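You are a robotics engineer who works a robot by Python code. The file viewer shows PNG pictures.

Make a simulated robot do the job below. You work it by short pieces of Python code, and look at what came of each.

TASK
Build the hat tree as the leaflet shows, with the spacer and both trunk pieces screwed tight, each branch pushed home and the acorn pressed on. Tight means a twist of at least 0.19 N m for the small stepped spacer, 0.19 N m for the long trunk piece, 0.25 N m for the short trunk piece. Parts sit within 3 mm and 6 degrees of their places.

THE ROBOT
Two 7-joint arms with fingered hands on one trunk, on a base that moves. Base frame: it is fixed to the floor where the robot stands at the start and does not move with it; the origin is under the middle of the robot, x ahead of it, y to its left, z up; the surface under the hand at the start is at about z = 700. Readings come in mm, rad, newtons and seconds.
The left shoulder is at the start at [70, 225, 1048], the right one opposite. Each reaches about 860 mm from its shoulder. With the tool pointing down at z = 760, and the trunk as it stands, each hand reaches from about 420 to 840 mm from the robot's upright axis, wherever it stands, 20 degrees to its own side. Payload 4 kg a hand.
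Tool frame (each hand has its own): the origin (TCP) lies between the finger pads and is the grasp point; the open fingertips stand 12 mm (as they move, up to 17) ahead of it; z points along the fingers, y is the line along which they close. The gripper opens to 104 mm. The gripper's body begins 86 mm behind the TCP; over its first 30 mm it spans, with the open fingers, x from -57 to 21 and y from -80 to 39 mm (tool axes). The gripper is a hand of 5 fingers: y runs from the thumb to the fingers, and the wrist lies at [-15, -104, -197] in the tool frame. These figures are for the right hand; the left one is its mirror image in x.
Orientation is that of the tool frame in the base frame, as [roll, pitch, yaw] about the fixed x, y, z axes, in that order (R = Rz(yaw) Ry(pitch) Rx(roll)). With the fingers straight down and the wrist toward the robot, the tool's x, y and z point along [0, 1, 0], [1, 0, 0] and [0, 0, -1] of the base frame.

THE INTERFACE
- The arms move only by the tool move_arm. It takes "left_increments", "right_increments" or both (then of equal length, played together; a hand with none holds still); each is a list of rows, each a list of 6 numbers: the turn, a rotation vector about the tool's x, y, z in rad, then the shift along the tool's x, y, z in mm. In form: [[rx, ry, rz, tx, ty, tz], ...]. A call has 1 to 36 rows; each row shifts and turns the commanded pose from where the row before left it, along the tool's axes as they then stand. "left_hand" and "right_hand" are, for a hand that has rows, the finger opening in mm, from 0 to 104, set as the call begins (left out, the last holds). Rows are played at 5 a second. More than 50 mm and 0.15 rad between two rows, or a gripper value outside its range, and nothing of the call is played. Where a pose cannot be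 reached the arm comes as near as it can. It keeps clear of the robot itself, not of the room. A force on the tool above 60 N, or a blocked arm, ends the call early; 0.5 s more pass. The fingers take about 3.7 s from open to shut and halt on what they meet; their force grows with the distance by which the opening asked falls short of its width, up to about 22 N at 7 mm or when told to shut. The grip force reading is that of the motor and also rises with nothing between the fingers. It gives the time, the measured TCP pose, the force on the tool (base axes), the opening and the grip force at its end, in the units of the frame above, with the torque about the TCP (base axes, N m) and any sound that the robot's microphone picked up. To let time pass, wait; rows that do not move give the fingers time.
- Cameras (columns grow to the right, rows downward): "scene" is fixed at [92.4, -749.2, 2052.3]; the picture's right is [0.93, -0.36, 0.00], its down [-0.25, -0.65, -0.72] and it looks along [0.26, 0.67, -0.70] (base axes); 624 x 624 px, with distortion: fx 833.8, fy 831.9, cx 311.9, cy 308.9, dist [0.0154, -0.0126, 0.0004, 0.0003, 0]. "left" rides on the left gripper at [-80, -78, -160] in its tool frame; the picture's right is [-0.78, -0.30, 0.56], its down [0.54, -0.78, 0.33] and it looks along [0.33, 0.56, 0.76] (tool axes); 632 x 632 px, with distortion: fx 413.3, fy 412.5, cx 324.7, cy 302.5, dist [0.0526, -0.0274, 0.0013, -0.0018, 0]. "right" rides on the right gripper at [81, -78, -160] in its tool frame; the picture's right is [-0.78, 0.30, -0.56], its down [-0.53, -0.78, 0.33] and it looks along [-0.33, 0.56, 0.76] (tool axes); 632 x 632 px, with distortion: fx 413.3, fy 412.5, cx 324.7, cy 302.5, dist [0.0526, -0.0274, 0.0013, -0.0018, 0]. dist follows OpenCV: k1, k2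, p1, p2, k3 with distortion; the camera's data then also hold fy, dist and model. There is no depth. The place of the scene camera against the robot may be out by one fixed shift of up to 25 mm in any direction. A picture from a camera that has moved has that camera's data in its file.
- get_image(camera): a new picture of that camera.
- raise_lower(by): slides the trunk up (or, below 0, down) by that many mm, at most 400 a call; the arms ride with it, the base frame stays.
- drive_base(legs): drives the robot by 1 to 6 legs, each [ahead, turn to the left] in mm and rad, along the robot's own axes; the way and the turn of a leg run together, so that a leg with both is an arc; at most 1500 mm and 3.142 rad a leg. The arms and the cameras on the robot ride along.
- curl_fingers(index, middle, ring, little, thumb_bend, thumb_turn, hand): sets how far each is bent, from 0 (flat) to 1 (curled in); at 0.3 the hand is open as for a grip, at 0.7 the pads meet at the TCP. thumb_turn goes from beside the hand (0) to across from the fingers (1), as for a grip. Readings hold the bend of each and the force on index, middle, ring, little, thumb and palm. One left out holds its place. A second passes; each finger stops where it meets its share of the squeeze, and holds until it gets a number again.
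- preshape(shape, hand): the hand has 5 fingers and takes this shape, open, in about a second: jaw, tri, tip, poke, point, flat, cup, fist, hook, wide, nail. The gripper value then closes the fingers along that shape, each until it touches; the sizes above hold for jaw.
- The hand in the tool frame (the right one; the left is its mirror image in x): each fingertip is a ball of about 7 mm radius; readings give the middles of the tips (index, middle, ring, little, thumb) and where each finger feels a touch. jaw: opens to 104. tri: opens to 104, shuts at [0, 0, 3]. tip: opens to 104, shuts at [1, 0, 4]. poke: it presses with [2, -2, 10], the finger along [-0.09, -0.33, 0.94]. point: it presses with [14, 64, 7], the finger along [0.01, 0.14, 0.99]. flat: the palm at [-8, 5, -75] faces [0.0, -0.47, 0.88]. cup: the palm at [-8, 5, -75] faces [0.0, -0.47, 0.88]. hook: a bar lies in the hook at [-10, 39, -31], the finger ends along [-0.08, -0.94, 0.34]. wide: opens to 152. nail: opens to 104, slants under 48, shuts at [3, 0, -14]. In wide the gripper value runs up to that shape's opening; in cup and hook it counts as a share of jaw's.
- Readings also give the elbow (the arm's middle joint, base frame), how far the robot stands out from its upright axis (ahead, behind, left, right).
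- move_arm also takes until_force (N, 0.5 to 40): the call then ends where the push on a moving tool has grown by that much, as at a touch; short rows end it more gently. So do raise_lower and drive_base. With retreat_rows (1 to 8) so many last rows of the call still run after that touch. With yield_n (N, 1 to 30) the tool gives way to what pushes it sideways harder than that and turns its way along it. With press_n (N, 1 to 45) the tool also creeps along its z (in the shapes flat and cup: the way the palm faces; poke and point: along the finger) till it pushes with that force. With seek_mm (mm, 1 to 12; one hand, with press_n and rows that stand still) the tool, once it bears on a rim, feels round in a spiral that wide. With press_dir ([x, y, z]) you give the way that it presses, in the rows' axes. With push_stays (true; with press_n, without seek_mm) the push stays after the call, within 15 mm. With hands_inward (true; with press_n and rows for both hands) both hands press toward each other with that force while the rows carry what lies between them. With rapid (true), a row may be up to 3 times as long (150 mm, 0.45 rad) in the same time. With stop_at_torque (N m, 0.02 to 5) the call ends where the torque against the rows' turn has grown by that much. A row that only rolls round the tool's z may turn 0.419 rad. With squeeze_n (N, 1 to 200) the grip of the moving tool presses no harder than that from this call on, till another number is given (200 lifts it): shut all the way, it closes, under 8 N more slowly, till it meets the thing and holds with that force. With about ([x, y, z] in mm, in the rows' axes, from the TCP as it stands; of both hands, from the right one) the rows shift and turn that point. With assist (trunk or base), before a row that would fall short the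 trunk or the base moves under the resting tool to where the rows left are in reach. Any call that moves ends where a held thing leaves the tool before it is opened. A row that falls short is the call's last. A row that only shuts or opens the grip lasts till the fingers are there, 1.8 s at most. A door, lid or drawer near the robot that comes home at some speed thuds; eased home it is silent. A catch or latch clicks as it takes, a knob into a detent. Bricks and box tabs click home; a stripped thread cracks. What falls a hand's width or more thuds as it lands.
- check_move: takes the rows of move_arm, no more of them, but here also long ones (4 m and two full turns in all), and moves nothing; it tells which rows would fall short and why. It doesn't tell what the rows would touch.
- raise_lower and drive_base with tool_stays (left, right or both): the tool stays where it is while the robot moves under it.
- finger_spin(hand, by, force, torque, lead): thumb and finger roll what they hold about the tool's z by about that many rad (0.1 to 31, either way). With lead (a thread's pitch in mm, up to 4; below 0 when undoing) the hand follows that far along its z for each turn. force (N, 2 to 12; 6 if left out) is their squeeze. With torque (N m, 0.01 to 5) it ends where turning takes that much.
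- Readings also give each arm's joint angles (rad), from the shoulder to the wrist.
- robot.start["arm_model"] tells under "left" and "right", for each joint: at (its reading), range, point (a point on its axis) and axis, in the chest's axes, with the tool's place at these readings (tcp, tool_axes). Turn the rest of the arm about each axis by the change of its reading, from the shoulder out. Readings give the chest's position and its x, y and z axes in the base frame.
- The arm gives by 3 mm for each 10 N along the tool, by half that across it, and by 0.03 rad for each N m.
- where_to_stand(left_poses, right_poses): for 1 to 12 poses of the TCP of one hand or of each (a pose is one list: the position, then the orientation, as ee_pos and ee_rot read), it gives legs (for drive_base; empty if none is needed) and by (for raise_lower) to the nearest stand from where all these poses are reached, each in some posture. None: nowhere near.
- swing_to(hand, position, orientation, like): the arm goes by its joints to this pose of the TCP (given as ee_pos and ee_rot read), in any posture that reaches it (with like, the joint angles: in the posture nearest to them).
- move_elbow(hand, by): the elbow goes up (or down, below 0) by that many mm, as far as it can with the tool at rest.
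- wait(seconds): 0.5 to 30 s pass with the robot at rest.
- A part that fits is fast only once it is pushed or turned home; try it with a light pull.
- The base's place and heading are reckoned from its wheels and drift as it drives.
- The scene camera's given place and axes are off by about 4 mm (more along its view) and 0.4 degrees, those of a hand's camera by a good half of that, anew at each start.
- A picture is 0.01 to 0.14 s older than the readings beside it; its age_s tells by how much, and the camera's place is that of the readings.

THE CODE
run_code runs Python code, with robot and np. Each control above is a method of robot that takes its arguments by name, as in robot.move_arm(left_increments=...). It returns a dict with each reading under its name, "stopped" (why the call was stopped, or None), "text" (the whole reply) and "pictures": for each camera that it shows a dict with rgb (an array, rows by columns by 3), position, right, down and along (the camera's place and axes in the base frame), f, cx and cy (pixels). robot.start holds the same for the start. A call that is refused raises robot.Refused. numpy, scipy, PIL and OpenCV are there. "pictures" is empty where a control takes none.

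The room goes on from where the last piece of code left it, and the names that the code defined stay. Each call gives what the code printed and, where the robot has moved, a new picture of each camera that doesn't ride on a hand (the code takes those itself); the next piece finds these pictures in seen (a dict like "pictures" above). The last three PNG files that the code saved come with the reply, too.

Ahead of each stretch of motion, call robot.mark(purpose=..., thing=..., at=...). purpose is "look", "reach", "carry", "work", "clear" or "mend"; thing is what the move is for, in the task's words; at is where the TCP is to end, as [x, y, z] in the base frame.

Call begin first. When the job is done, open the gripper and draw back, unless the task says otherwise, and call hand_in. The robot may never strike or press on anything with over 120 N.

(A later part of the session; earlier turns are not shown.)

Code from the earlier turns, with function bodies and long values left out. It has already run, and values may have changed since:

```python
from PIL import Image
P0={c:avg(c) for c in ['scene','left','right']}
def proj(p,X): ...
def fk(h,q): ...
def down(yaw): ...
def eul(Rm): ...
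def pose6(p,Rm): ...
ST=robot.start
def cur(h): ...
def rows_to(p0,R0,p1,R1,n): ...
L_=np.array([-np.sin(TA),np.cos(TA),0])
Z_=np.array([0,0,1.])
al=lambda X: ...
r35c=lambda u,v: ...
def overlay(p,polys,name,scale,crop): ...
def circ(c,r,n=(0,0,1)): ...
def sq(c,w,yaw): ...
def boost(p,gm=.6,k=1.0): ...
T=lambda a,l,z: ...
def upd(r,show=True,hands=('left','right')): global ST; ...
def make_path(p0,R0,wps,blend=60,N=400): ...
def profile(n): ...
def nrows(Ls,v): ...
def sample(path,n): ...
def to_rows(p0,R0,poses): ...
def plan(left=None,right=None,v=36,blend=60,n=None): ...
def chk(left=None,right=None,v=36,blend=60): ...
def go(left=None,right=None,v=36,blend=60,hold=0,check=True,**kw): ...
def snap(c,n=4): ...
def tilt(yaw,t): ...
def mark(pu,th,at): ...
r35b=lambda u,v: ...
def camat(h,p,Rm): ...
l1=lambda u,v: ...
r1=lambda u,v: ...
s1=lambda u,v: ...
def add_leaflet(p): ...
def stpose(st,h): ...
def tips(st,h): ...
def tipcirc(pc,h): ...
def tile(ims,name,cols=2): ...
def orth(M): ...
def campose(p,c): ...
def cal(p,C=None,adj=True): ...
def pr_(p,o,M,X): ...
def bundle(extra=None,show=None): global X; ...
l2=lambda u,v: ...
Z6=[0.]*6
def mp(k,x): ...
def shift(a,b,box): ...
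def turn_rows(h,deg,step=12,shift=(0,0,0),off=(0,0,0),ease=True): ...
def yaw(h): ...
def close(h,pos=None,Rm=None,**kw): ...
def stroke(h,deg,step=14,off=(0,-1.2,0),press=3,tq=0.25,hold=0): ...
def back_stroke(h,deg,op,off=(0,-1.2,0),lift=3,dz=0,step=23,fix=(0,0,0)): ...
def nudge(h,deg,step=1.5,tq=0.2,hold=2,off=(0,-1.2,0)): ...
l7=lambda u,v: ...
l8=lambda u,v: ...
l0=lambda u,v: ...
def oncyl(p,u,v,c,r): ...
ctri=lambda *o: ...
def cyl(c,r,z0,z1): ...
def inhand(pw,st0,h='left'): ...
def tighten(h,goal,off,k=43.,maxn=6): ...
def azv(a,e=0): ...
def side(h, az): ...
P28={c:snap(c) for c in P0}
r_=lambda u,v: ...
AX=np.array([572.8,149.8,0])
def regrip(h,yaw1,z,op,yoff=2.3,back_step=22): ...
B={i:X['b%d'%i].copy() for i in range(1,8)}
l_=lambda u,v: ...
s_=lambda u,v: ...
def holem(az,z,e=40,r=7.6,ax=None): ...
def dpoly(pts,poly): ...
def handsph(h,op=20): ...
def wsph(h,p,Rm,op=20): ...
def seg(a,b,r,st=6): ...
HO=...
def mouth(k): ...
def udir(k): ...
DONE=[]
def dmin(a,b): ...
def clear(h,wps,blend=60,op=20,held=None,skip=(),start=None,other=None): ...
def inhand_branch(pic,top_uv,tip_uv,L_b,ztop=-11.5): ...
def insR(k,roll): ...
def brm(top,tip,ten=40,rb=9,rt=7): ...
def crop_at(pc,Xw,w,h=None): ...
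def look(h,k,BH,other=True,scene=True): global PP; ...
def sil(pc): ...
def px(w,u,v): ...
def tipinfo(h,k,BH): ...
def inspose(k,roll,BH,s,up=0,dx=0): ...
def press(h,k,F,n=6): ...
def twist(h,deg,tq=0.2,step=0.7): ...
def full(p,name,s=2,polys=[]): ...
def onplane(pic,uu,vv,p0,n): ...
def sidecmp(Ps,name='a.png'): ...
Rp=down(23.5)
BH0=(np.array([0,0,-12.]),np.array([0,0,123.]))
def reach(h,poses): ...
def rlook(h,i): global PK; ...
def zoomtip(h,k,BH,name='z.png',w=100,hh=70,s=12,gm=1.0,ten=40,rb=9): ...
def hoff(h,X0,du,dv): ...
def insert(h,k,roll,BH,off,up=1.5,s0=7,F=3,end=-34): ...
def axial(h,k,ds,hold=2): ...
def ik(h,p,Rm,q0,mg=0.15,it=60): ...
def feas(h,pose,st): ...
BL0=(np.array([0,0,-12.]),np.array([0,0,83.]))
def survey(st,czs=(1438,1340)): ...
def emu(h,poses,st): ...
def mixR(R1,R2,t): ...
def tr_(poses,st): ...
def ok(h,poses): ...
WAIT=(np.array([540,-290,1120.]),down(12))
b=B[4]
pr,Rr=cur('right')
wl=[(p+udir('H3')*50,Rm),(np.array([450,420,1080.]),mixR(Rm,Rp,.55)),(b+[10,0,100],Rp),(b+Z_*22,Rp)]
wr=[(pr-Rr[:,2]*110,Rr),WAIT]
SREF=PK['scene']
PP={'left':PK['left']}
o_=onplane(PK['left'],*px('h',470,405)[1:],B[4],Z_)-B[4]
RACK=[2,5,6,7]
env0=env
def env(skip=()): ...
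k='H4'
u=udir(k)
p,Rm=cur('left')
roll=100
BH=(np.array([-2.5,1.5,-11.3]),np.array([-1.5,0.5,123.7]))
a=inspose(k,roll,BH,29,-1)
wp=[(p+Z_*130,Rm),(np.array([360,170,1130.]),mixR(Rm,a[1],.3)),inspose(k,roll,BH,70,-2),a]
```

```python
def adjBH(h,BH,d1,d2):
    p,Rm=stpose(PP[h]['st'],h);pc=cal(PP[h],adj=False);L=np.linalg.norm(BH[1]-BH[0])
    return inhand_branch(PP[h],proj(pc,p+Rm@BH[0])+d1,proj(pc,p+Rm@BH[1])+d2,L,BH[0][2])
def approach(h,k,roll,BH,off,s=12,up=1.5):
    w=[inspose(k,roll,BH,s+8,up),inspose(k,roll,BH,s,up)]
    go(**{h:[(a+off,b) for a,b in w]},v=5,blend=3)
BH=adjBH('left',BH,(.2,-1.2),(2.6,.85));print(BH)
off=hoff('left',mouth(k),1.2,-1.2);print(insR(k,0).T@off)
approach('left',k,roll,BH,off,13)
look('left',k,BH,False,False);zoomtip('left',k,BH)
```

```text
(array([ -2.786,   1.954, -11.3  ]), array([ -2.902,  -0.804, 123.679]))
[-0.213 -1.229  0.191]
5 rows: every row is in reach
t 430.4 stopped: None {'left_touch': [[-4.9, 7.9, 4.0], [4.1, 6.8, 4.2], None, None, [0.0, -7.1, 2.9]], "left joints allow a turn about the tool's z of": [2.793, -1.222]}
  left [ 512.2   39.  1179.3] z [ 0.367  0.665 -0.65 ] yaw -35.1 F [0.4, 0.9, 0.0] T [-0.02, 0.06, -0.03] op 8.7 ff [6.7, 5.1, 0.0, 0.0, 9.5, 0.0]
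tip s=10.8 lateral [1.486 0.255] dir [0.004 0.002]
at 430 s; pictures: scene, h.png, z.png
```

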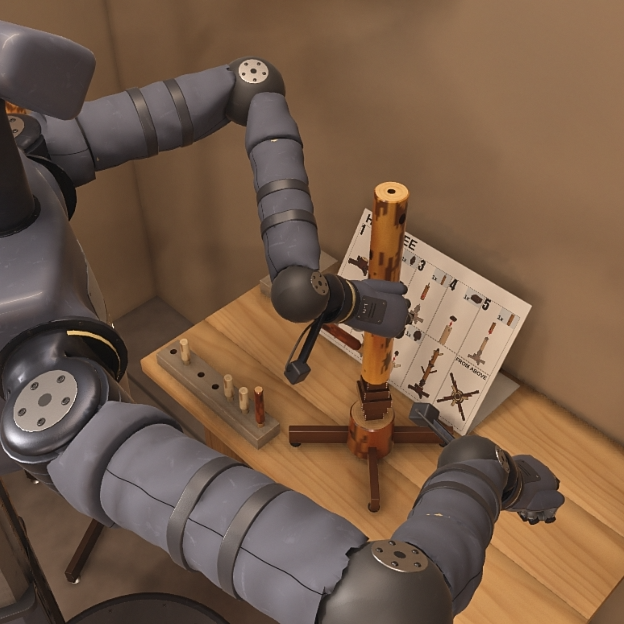

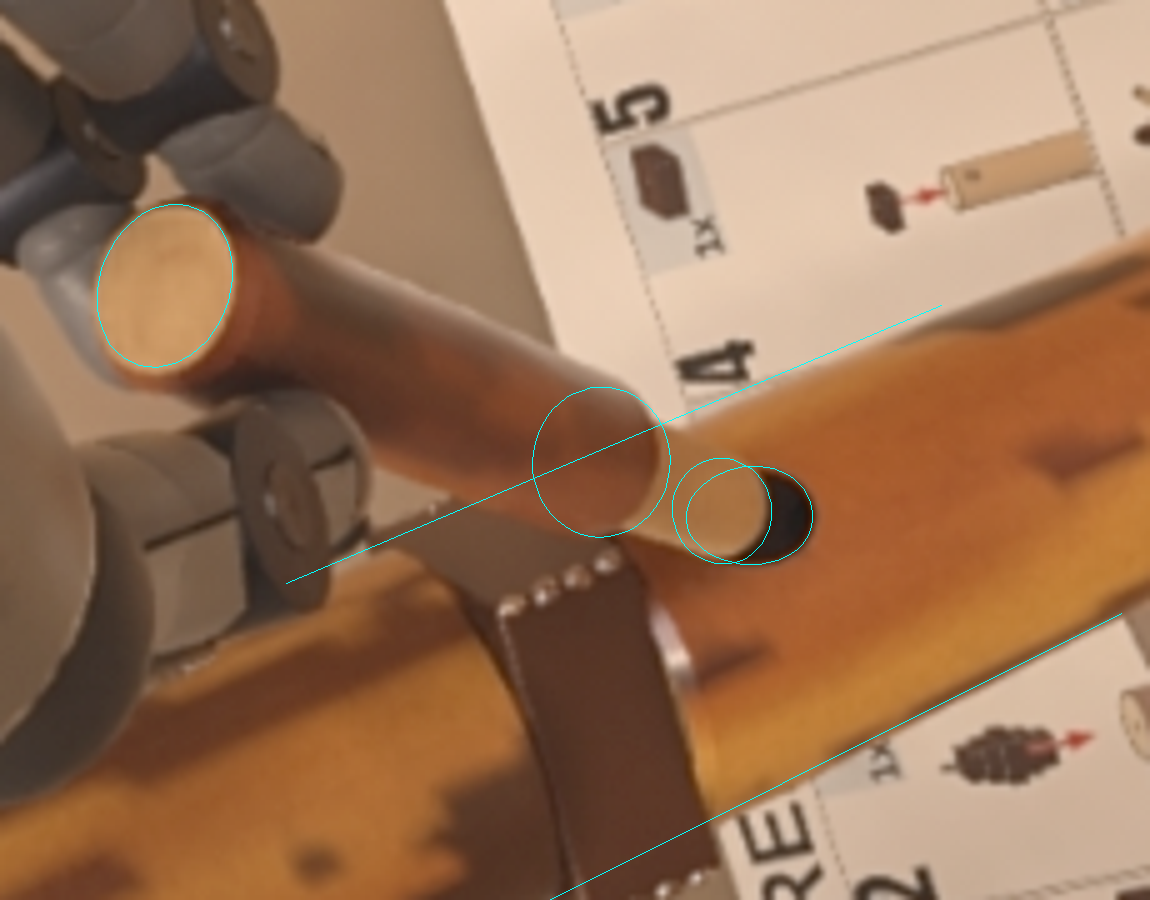

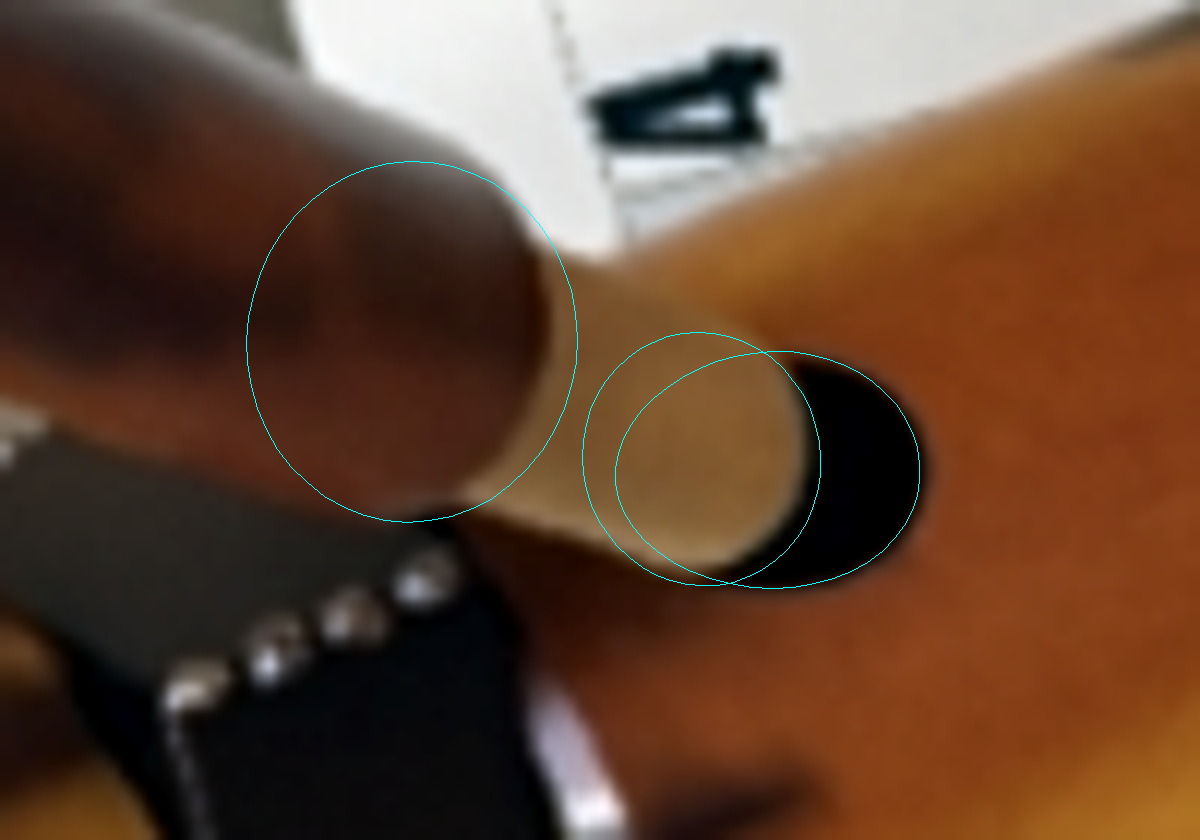

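```python
BH=adjBH('left',BH,(-.2,0),(-1.0,-1.1));print(BH)
off=hoff('left',mouth(k),.3,.3);print(insR(k,0).T@off)
mark('work','dark branch',inspose(k,roll,BH,-30)[0])
insert('left',k,roll,BH,off,up=1.2,s0=7.5)
look('left',k,BH,False,False);zoomtip('left',k,BH)
```

```text
(array([ -2.691,   2.007, -11.3  ]), array([ -2.599,   0.155, 123.695]))
[ 0.26  -0.03   0.092]
16 rows: every row is in reach
t 433.8 stopped: None {'left_touch': [[-6.1, 9.2, 4.1], [5.7, 5.8, 5.4], None, None, [-0.2, -8.0, 3.1]], "left joints allow a turn about the tool's z of": [2.793, -1.396]}
  left [ 530.2   65.9 1152.1] z [ 0.374  0.665 -0.647] yaw -35.1 F [0.0, -1.0, 0.2] T [0.03, 0.03, 0.0] op 10.2 ff [8.1, 7.4, 0.0, 0.0, 10.2, 0.1]
tip s=-31.3 lateral [-3.756  1.168] F(x,y,axial) [-0.465 -0.423  0.803]
tip s=-31.3 lateral [-3.756  1.168] dir [-0.009  0.007]
at 434 s; pictures: scene, h.png, z.png
```

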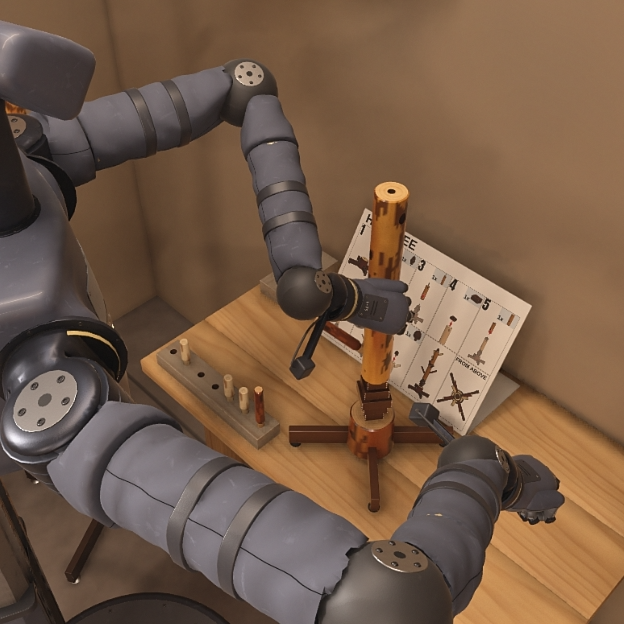

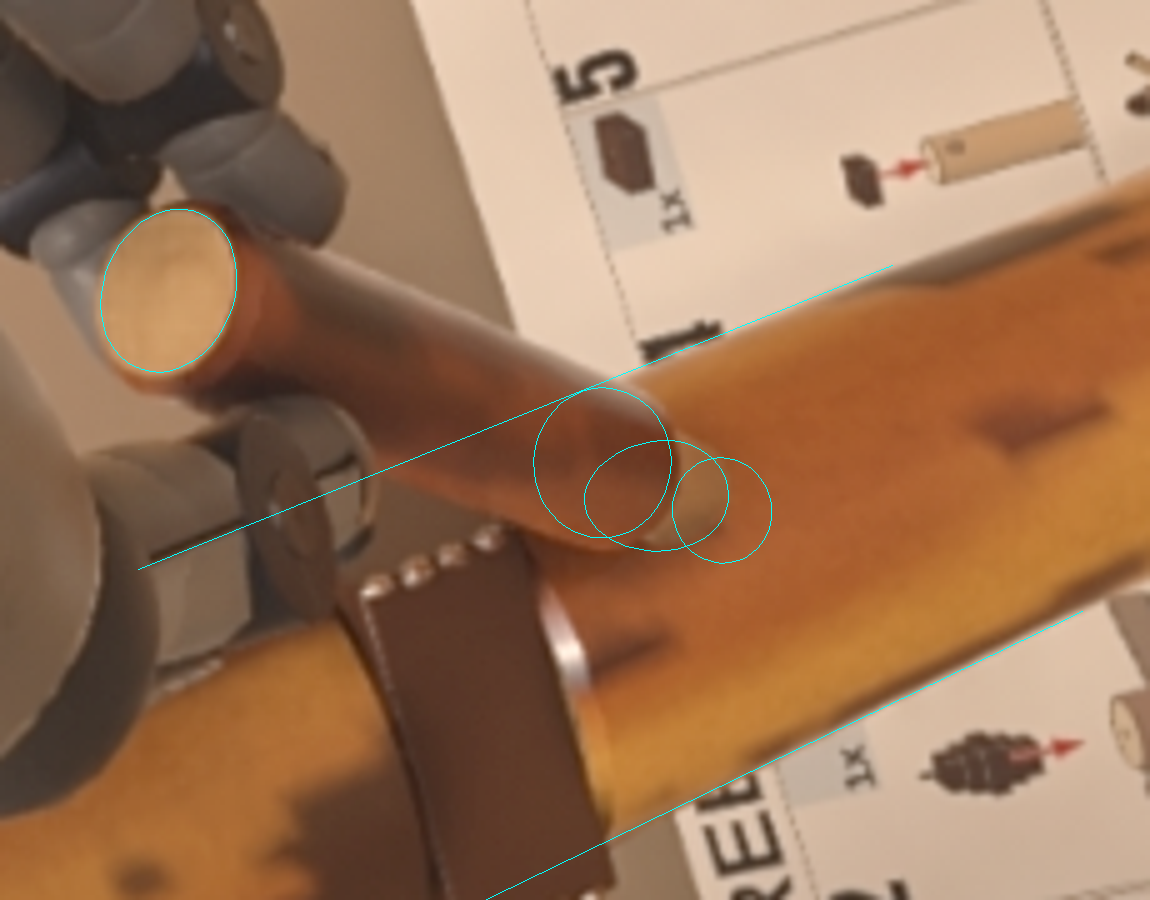

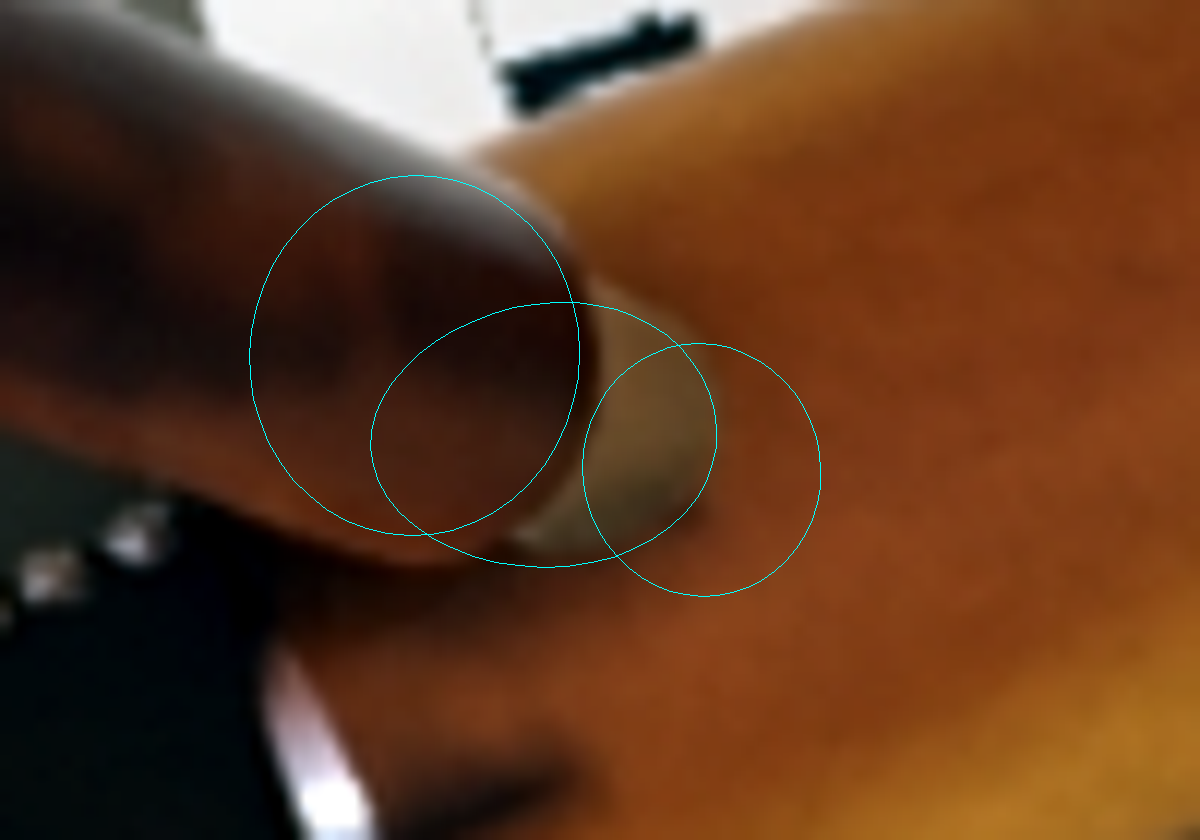

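```python
def home(h,k,F=5,n=5):
    r=press(h,k,F,n);tipinfo(h,k,BH);print('axial now',np.array(ST[h+'_wrist_force'])@udir(k))
def treechk():
    s=snap('scene');print('top',shift(SREF,s,(378,182,404,200))[0],'short',shift(SREF,s,(374,232,398,275))[0],'long',shift(SREF,s,(366,352,390,378))[0],'foot',shift(SREF,s,(366,495,384,514))[0],shift(SREF,s,(284,420,304,448))[0]);return s
home('left',k);treechk()
```

```text
t 435.0 stopped: None {'left_mean force': [-1.36, -2.17, 2.6], 'left_touch': [[-5.7, 8.2, 2.8], [5.4, 6.1, 5.0], None, None, [-1.6, -7.9, 3.2]], 'right_mean force': [-0.18, 0.04, 0.0], "left joints allow a turn about the tool's z of": [2.967, -1.396]}
  left [ 530.8   67.  1150.4] z [ 0.377  0.663 -0.647] yaw -35.2 F [-1.3, -3.4, 4.3] T [0.03, 0.01, 0.01] op 11.0 ff [8.5, 7.3, 0.1, 0.0, 10.8, 0.1]
  right [ 538.  -291.3 1118.6] z [ 0.004  0.004 -1.   ] yaw 11.7 F [-0.5, 0.0, 0.5] T [0.05, -0.01, 0.04] op 71.7 ff [0.0, 0.2, 0.0, 0.0, 0.0, 0.0]
tip s=-33.4 lateral [-4.171  0.606] F(x,y,axial) [0.195 0.319 3.63 ]
axial now 5.541215094594586
top [-0.035 -0.154] short [-0.02  -0.167] long [ 0.04  -0.195] foot [-0.011 -0.014] [-0.023 -0.007]
at 435 s; pictures: scene
```

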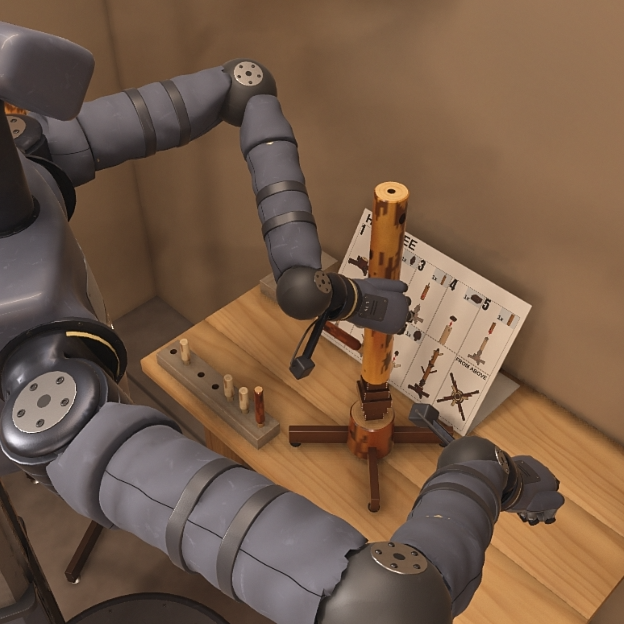

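```python
LW=(np.array([350,390,1060.]),down(5))
mark('clear','dark branch',LW[0])
upd(robot.move_arm(left_increments=[Z6],left_hand=38),hands=['left']);DONE.append('H4')
PT4=snap('left')
p,Rm=cur('left');wl=[(p+u*55,Rm),(np.array([370,190,1150.]),mixR(Rm,LW[1],.55)),LW]
clear('left',wl,[25,80],op=38)
go(left=wl,blend=[25,80],v=32)
s=treechk();PU={c:snap(c) for c in P0}
def brs(): 
    m=[]
    for kk in DONE: t=mouth(kk)+udir(kk)*(HO[kk][2]-29.5);m+=brm(t,t-udir(kk)*HO[kk][2])[:2]
    return m
full(PU['left'],'a.png',2,brs());full(PT4,'b.png',2,brs());print(ST['left_elbow'],ST['right_elbow'],ST['stands out'])
```

```text
t 437.6 stopped: None {'left_mean force': [-0.25, -0.05, 0.44], 'right_mean force': [-0.16, -0.04, -0.04], "left joints allow a turn about the tool's z of": [2.793, -1.396]}
  left [ 530.9   66.8 1150.8] z [ 0.375  0.664 -0.647] yaw -35.1 F [0.0, -0.8, -0.8] T [0.02, -0.02, -0.05] op 38.0 ff [0.1, 0.1, 0.0, 0.0, 0.0, 0.0]
clearance {'trunk': 58, 'collar': 59, 'H4': 9}
19 rows: left hand would fall short: row 10, 11, 12, 13, 14 (row 10: joint 4 at its end (1 is at the shoulder); short by 7.0 mm and 0.017 rad; another posture of the arm reaches the last pose; with assist the robot looks for a place from which the rows are in reach)
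Traceback (most recent call last):
  File "code125", line 7, in <module>
    go(left=wl,blend=[25,80],v=32)
    ~~^^^^^^^^^^^^^^^^^^^^^^^^^^^^
  File "code12", line 57, in go
    if check and not chk(left,right,v,blend): raise RuntimeError('unreachable')
                                              ^^^^^^^^^^^^^^^^^^^^^^^^^^^^^^^^^
RuntimeError: unreachable
at 438 s; pictures: scene
```

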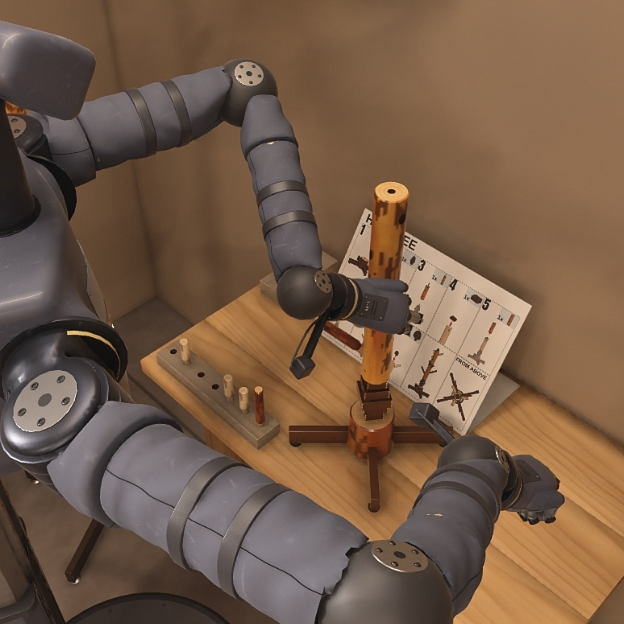

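```python
LW=(np.array([360,340,990.]),down(5))
mark('clear','dark branch',LW[0])
p,Rm=cur('left');wl=[(p+u*55,Rm),(np.array([385,130,1100.]),mixR(Rm,LW[1],.5)),LW]
clear('left',wl,[25,80],op=38)
go(left=wl,blend=[25,80],v=32)
s=treechk();PU={c:snap(c) for c in P0}
def brs(): 
    m=[]
    for kk in DONE: t=mouth(kk)+udir(kk)*(HO[kk][2]-29.5);m+=brm(t,t-udir(kk)*HO[kk][2])[:2]
    return m
full(PU['left'],'a.png',2,brs());full(PT4,'b.png',2,brs());print(ST['left_elbow'],ST['right_elbow'],ST['stands out'])
```

```text
clearance {'trunk': 58, 'collar': 59, 'H1': 62, 'H4': 8}
18 rows: every row is in reach
t 441.8 stopped: None {"left joints allow a turn about the tool's z of": [0.698, -1.92]}
  left [358.1 343.9 987.5] z [-0.    -0.002 -1.   ] yaw 5.5 F [0.0, -1.0, 0.6] T [0.0, 0.03, 0.03] op 38.1 ff [0.0, 0.0, 0.0, 0.0, 0.1, 0.0]
top [0.003 0.002] short [0.014 0.03 ] long [ 0.012 -0.008] foot [ 0.019 -0.009] [-0.028  0.026]
[136.3, 547.4, 1393.2] [243.0, -500.8, 1481.1] [612.0, 270.0, 618.0, 582.0]
at 442 s; pictures: scene, a.png, b.png
```

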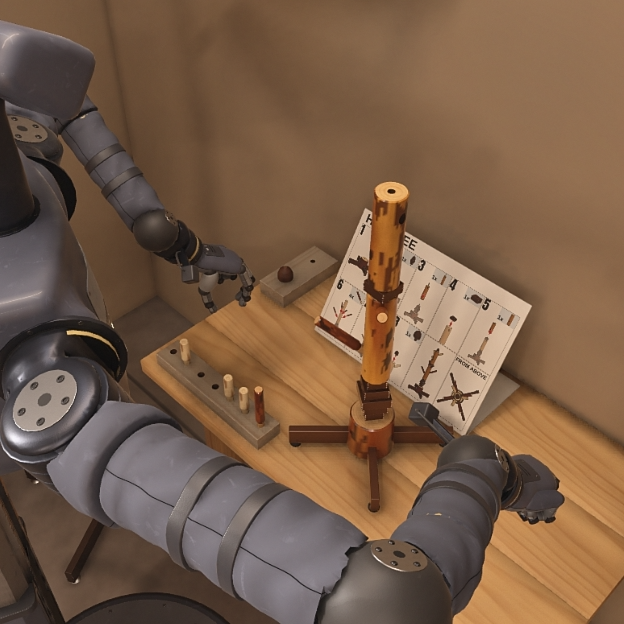

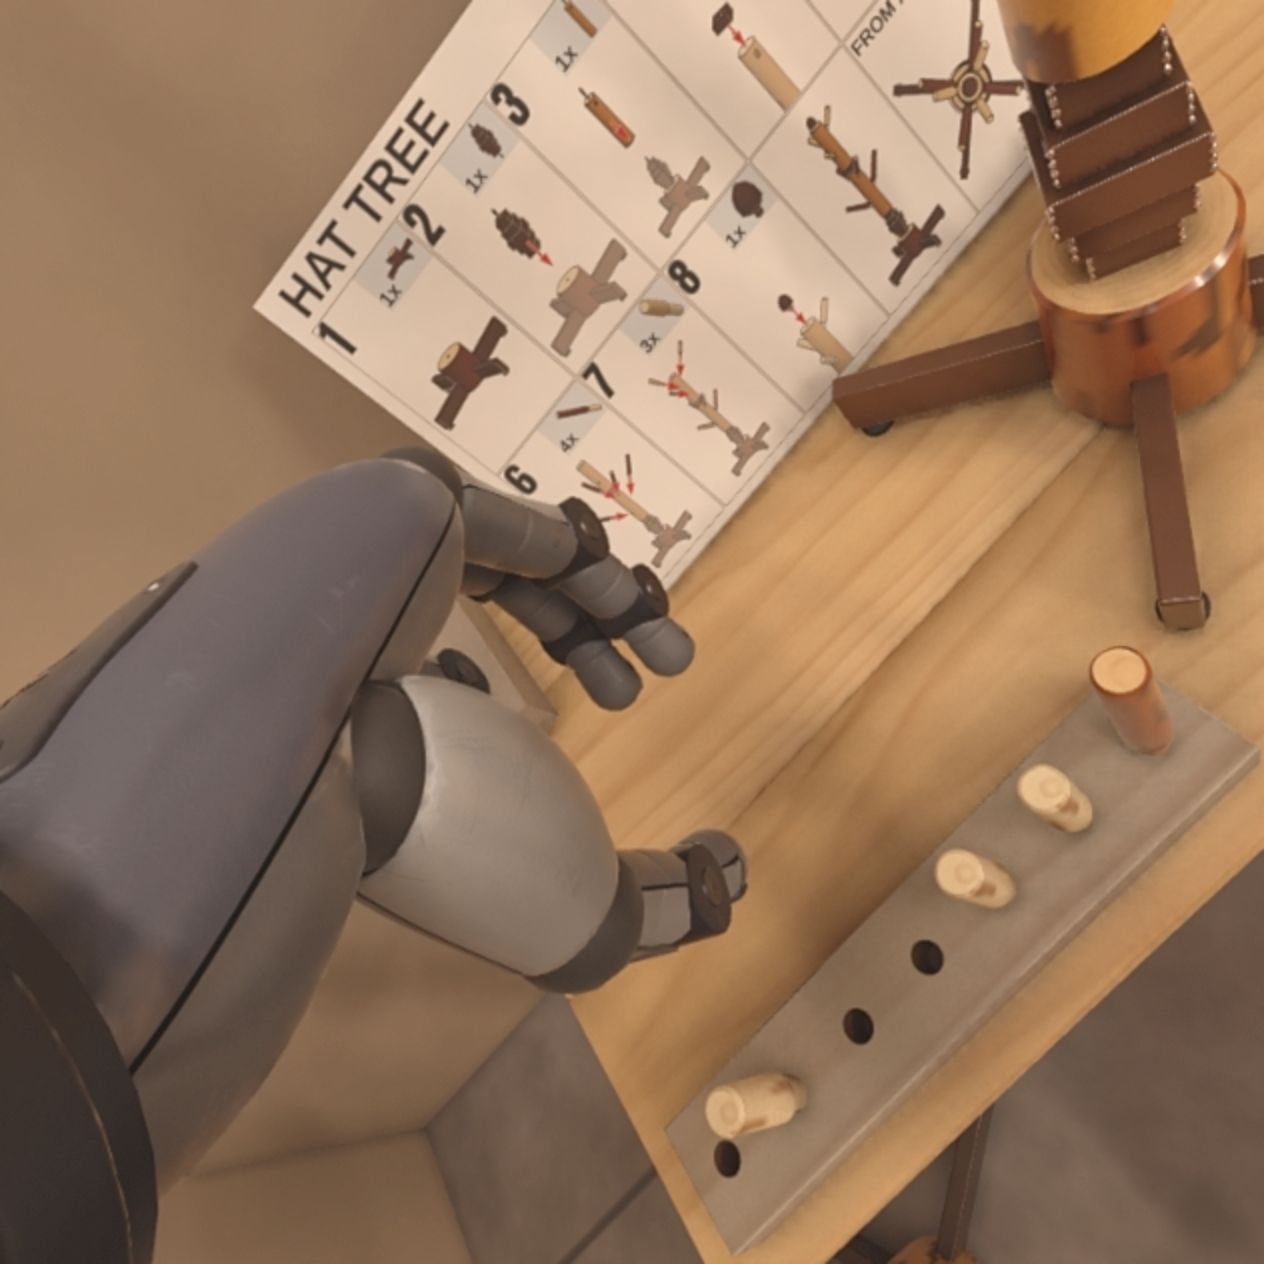

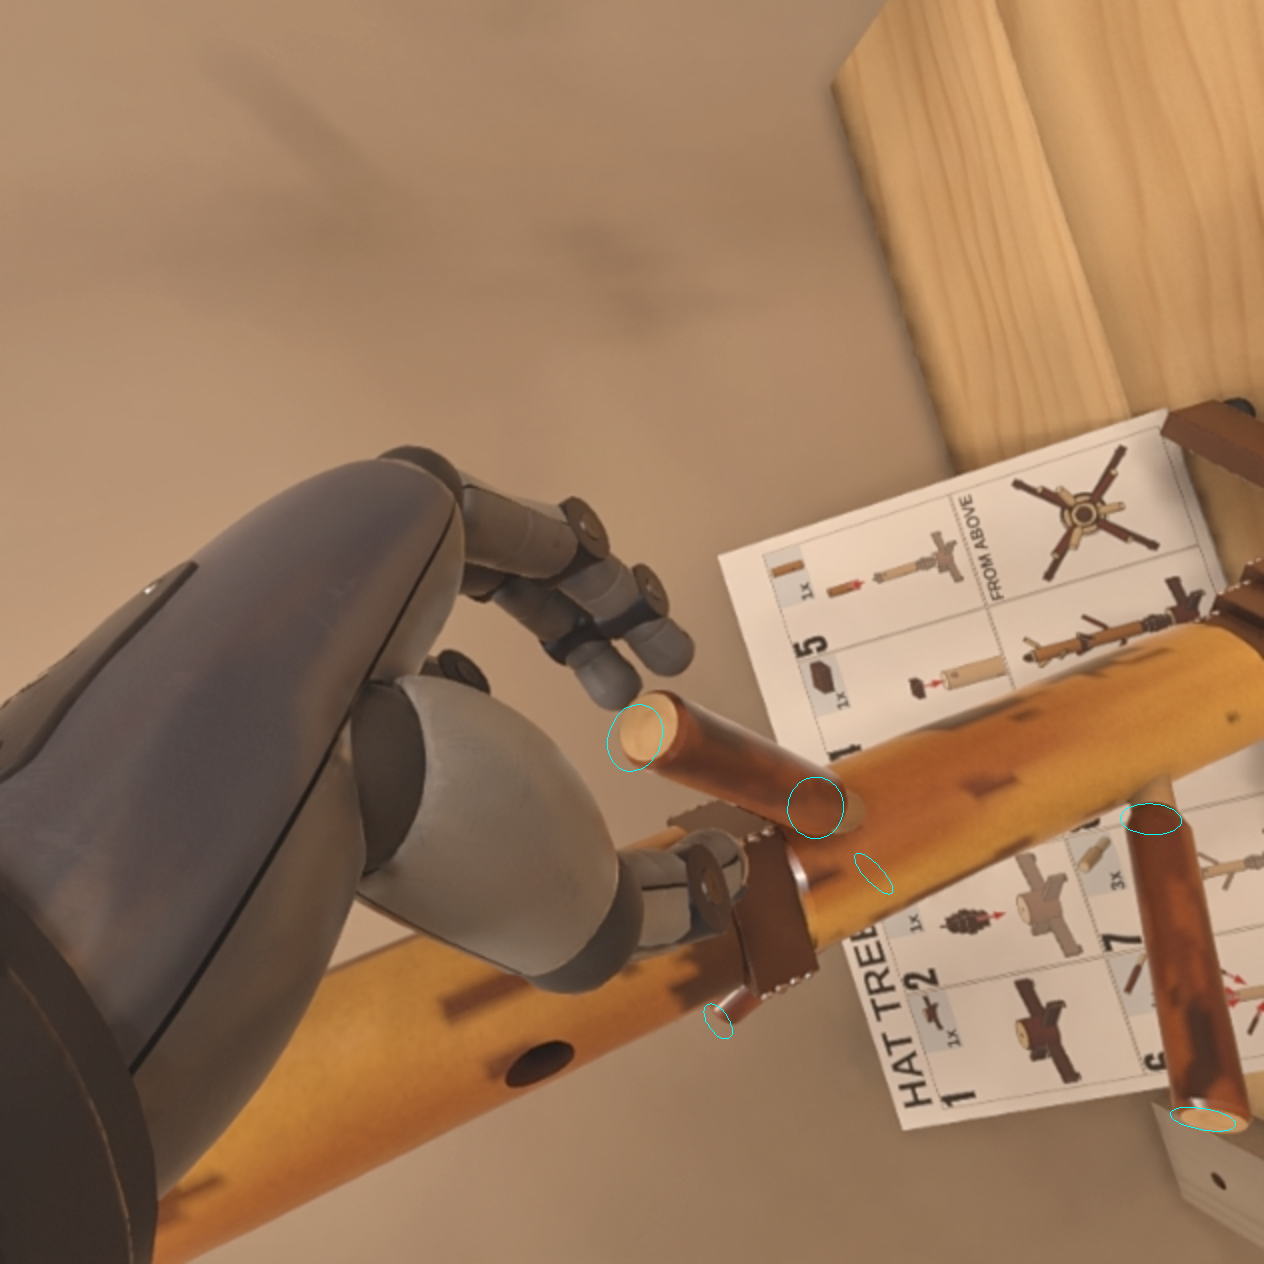

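```python
import cv2
e2=(T(878,0,965)-T(725,0,702));e2/=np.linalg.norm(e2);e1=-L_;nl=np.cross(e1,e2)
def rect(pic,c,w=110,s=8):
    g=(np.arange(w*s)+.5)/s-w/2;X_=c+g[None,:,None]*e1-g[:,None,None]*e2
    uv=proj(cal(pic),X_.reshape(-1,3)).reshape(w*s,w*s,2).astype('float32')
    return Image.fromarray(cv2.remap(boost(pic,.8,1.25)['rgb'],uv[...,0],uv[...,1],cv2.INTER_CUBIC))
c1=onplane(PT4,1085/2-.25,513/2-.25,T(725,0,702),nl);c2=onplane(PU['left'],970/2-.25,87/2-.25,T(725,0,702),nl);print(c1,c2)
tile([rect(PT4,c1),rect(PU['left'],c2)],'a.png',2)
for uv in [(1182,600),(838,385)]:
    q=onplane(PU['left'],uv[0]/2,uv[1]/2,Z_*738,Z_)-AX;print(q,np.degrees(np.arctan2(q[1],q[0])))
overlay(boost(cal(PU['scene']),.75,1.1),[np.array([AX+Z_*738+azv(a)*r for r in (40,160)]) for a in (157.5,247.5,-22.5)],'b.png',6,(280,390,470,520))
```

```text
[761.161 150.11  758.282] [760.81  152.364 759.276]
[-145.413   58.66   738.   ] 158.03083220358758
[ 64.114 146.382 738.   ] 66.34711769110692
at 442 s; pictures: a.png, b.png
```

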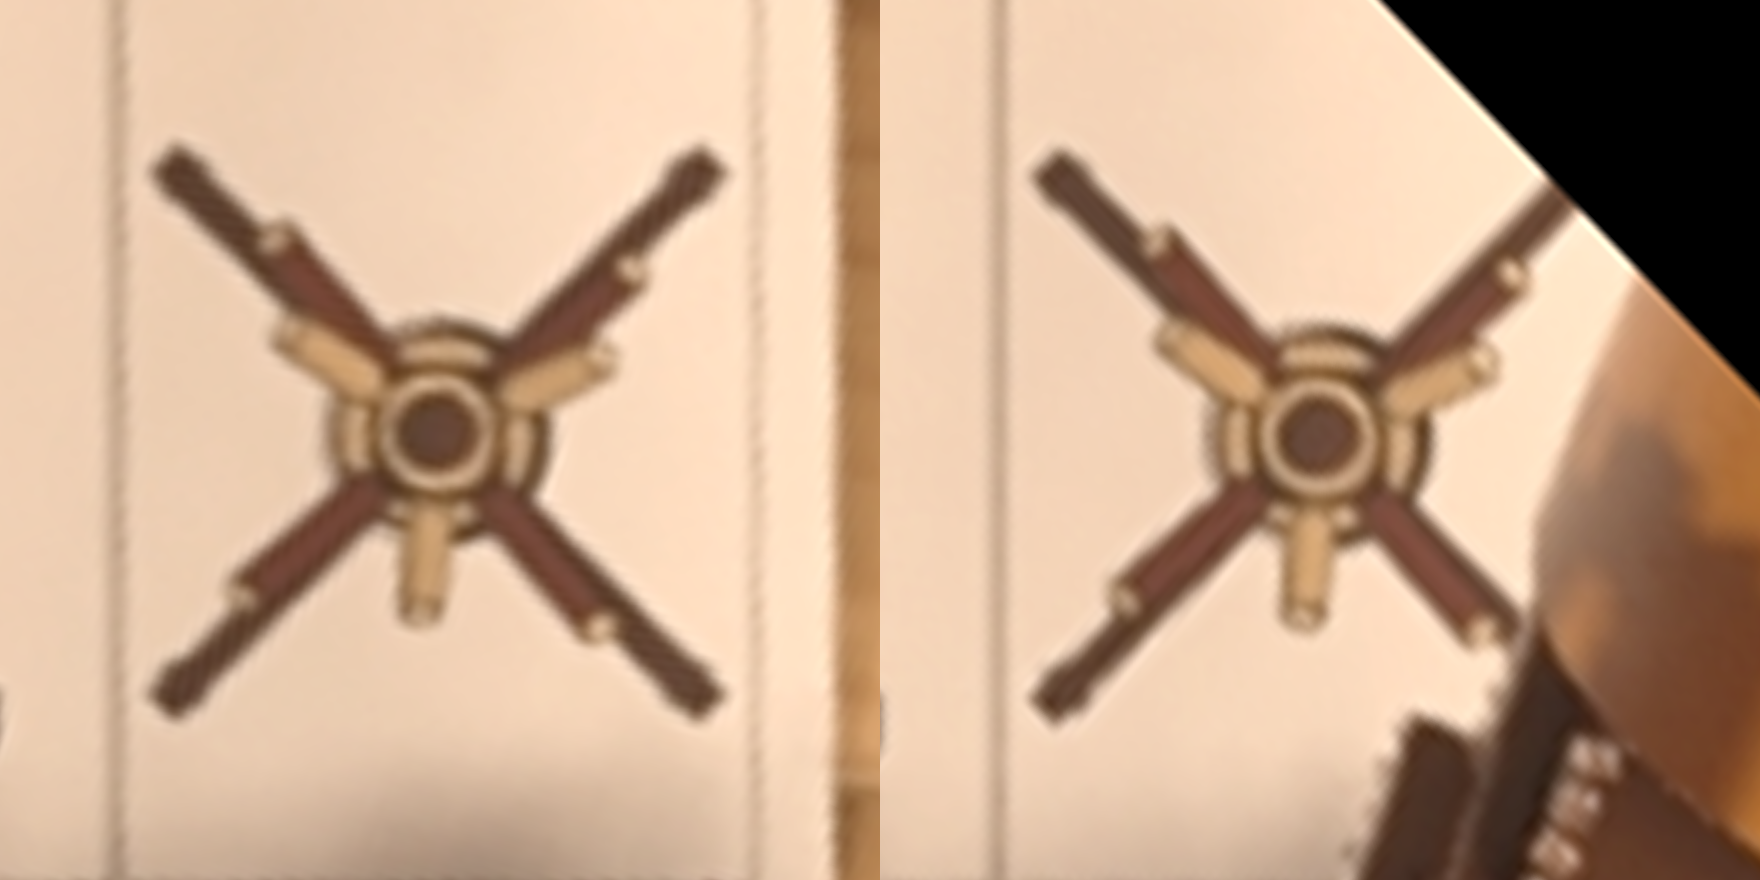

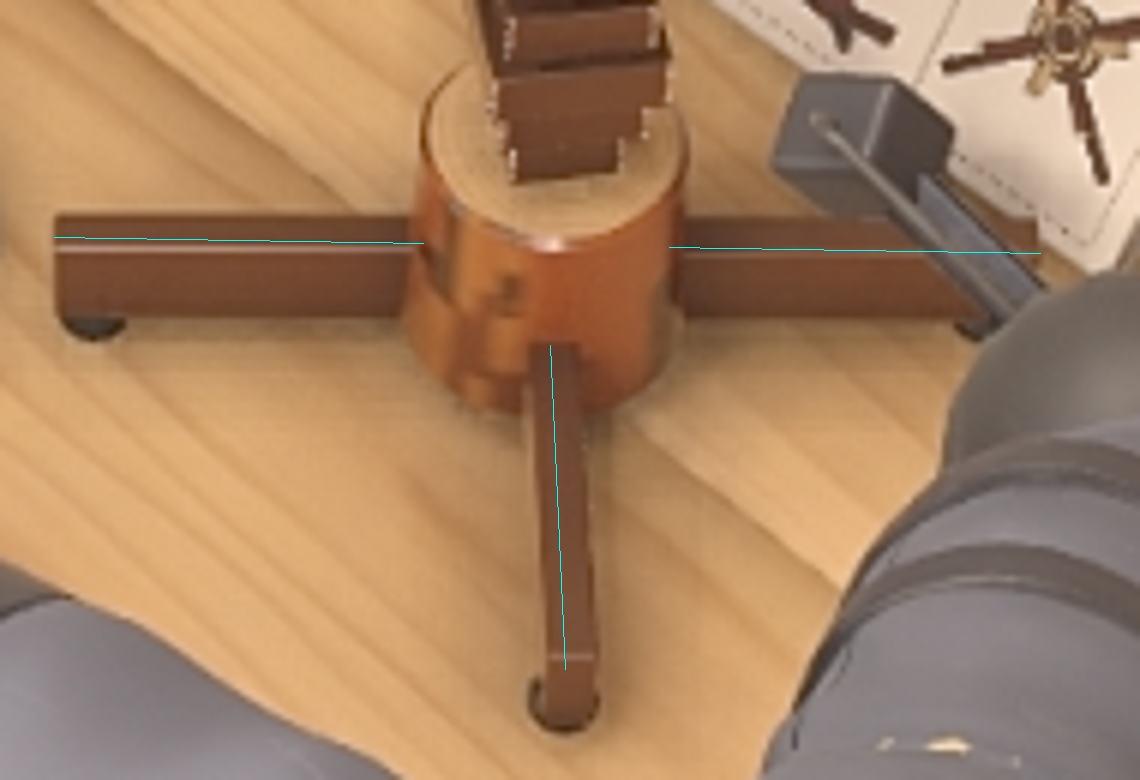

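```python
HO['H2'][:2]=[-26.2,1010];HO['S2'][:2]=[47.4,1235];HO['S1'][1]=1195;HO['S3'][1]=1275
for st in [(95,17,20,1437),(88,32,20,1437),(80,14,20,1437),(75,28,21,1437)]:
    print(st)
    for yw in (0,10):
        out=[]
        for ro in (125,145,165):
            a=inspose('H2',ro,BH0,35)
            out.append(ok('right',tr_([(np.array([400,0,1000.]),down(yw)),(B[7]+Z_*70,down(yw)),(B[7]-Z_*12,down(yw)),(B[7]+Z_*70,down(yw)),(np.array([420,-20,980.]),down(yw)),(np.array([640,-80,1100.]),mixR(down(yw),a[1],.5)),a,inspose('H2',ro,BH0,-35)],st))[:70])
        print('  H2',yw,out)
    for kk,i,ros in (('S1',5,(-60,-30,0,30,60,90,120)),('S2',2,(-100,-120,-140))):
        out=[]
        for ro in ros:
            a=inspose(kk,ro,BL0,30)
            out.append(ok('left',tr_([(B[i]+Z_*70,Rp),(B[i]-Z_*12,Rp),(B[i]+Z_*100,Rp),(np.array([400,330,1120.]) if kk=='S1' else np.array([480,450,1150.]),mixR(Rp,a[1],.5)),a,inspose(kk,ro,BL0,-35)],st))[:70])
        print('  ',kk,out)
```

```text
(95, 17, 20, 1437)
  H2 0 ["row 3 (row 3: the arm would meet the robot's body; short by 19.0 mm an", "row 3 (row 3: the arm would meet the robot's body; short by 19.0 mm an", "row 3 (row 3: the arm would meet the robot's body; short by 19.0 mm an"]
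  H2 10 ['row 1, 2, 5, 6 (row 1: joint 5 at its end (1 is at the shoulder); shor', 'row 1, 2, 5, 6 (row 1: joint 5 at its end (1 is at the shoulder); shor', 'row 1, 2, 5, 6 (row 1: joint 5 at its end (1 is at the shoulder); shor']
   S1 ['row 4, 5, 6 (row 4: joint 4 at its end (1 is at the shoulder); short b', 'row 4, 5, 6 (row 4: joint 4 at its end (1 is at the shoulder); short b', 'row 5, 6 (row 5: joint 4 at its end (1 is at the shoulder); short by 2', 'row 5, 6 (row 5: joint 4 at its end (1 is at the shoulder); short by 2', 'row 5 (row 5: joint 4 at its end (1 is at the shoulder); short by 198.', 'row 5 (row 5: joint 4 at its end (1 is at the shoulder); short by 163.', 'OK']
   S2 ['OK', 'OK', 'OK']
(88, 32, 20, 1437)
  H2 0 ['row 6 (row 6: joint 3, 5 at its end (1 is at the shoulder); short by 2', 'OK', 'OK']
  H2 10 ['row 1, 2, 5, 6 (row 1: joint 5 at its end (1 is at the shoulder); shor', 'row 1, 2, 5, 6 (row 1: joint 5 at its end (1 is at the shoulder); shor', 'row 1, 2, 5, 6 (row 1: joint 5 at its end (1 is at the shoulder); shor']
   S1 ['row 4, 5, 6 (row 4: joint 4 at its end (1 is at the shoulder); short b', 'row 4, 5, 6 (row 4: joint 4 at its end (1 is at the shoulder); short b', 'row 5, 6 (row 5: joint 4 at its end (1 is at the shoulder); short by 2', 'row 5, 6 (row 5: joint 4 at its end (1 is at the shoulder); short by 2', 'row 5 (row 5: joint 4 at its end (1 is at the shoulder); short by 200.', 'row 5 (row 5: joint 4 at its end (1 is at the shoulder); short by 154.', 'OK']
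   S2 ['OK', 'OK', 'OK']
(80, 14, 20, 1437)
  H2 0 ["row 3 (row 3: the arm would meet the robot's body; short by 13.0 mm an", "row 3 (row 3: the arm would meet the robot's body; short by 13.0 mm an", "row 3 (row 3: the arm would meet the robot's body; short by 13.0 mm an"]
  H2 10 ['row 1, 5, 6 (row 1: joint 5 at its end (1 is at the shoulder); short b', 'row 1, 5, 6 (row 1: joint 5 at its end (1 is at the shoulder); short b', 'row 1, 5 (row 1: joint 5 at its end (1 is at the shoulder); short by 1']
   S1 ['row 5, 6 (row 5: joint 4 at its end (1 is at the shoulder); short by 2', 'row 5, 6 (row 5: joint 4 at its end (1 is at the shoulder); short by 2', 'row 5, 6 (row 5: joint 4 at its end (1 is at the shoulder); short by 2', 'row 5 (row 5: joint 4 at its end (1 is at the shoulder); short by 183.', 'row 5 (row 5: joint 4 at its end (1 is at the shoulder); short by 125.', 'OK', 'OK']
   S2 ['OK', 'OK', 'OK']
(75, 28, 21, 1437)
  H2 0 ['row 6 (row 6: joint 3, 5 at its end (1 is at the shoulder); short by 2', 'OK', 'OK']
  H2 10 ['row 1, 2, 5, 6 (row 1: joint 5 at its end (1 is at the shoulder); shor', 'row 1, 2, 5, 6 (row 1: joint 5 at its end (1 is at the shoulder); shor', 'row 1, 2, 5, 6 (row 1: joint 5 at its end (1 is at the shoulder); shor']
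   S1 ['row 5 (row 5: joint 4 at its end (1 is at the shoulder); short by 209.', 'row 5 (row 5: joint 4 at its end (1 is at the shoulder); short by 204.', 'row 5 (row 5: joint 4 at its end (1 is at the shoulder); short by 191.', 'row 5 (row 5: joint 4 at its end (1 is at the shoulder); short by 171.', 'OK', 'OK', 'OK']
   S2 ['OK', 'OK', 'OK']
at 442 s; pictures: scene
```

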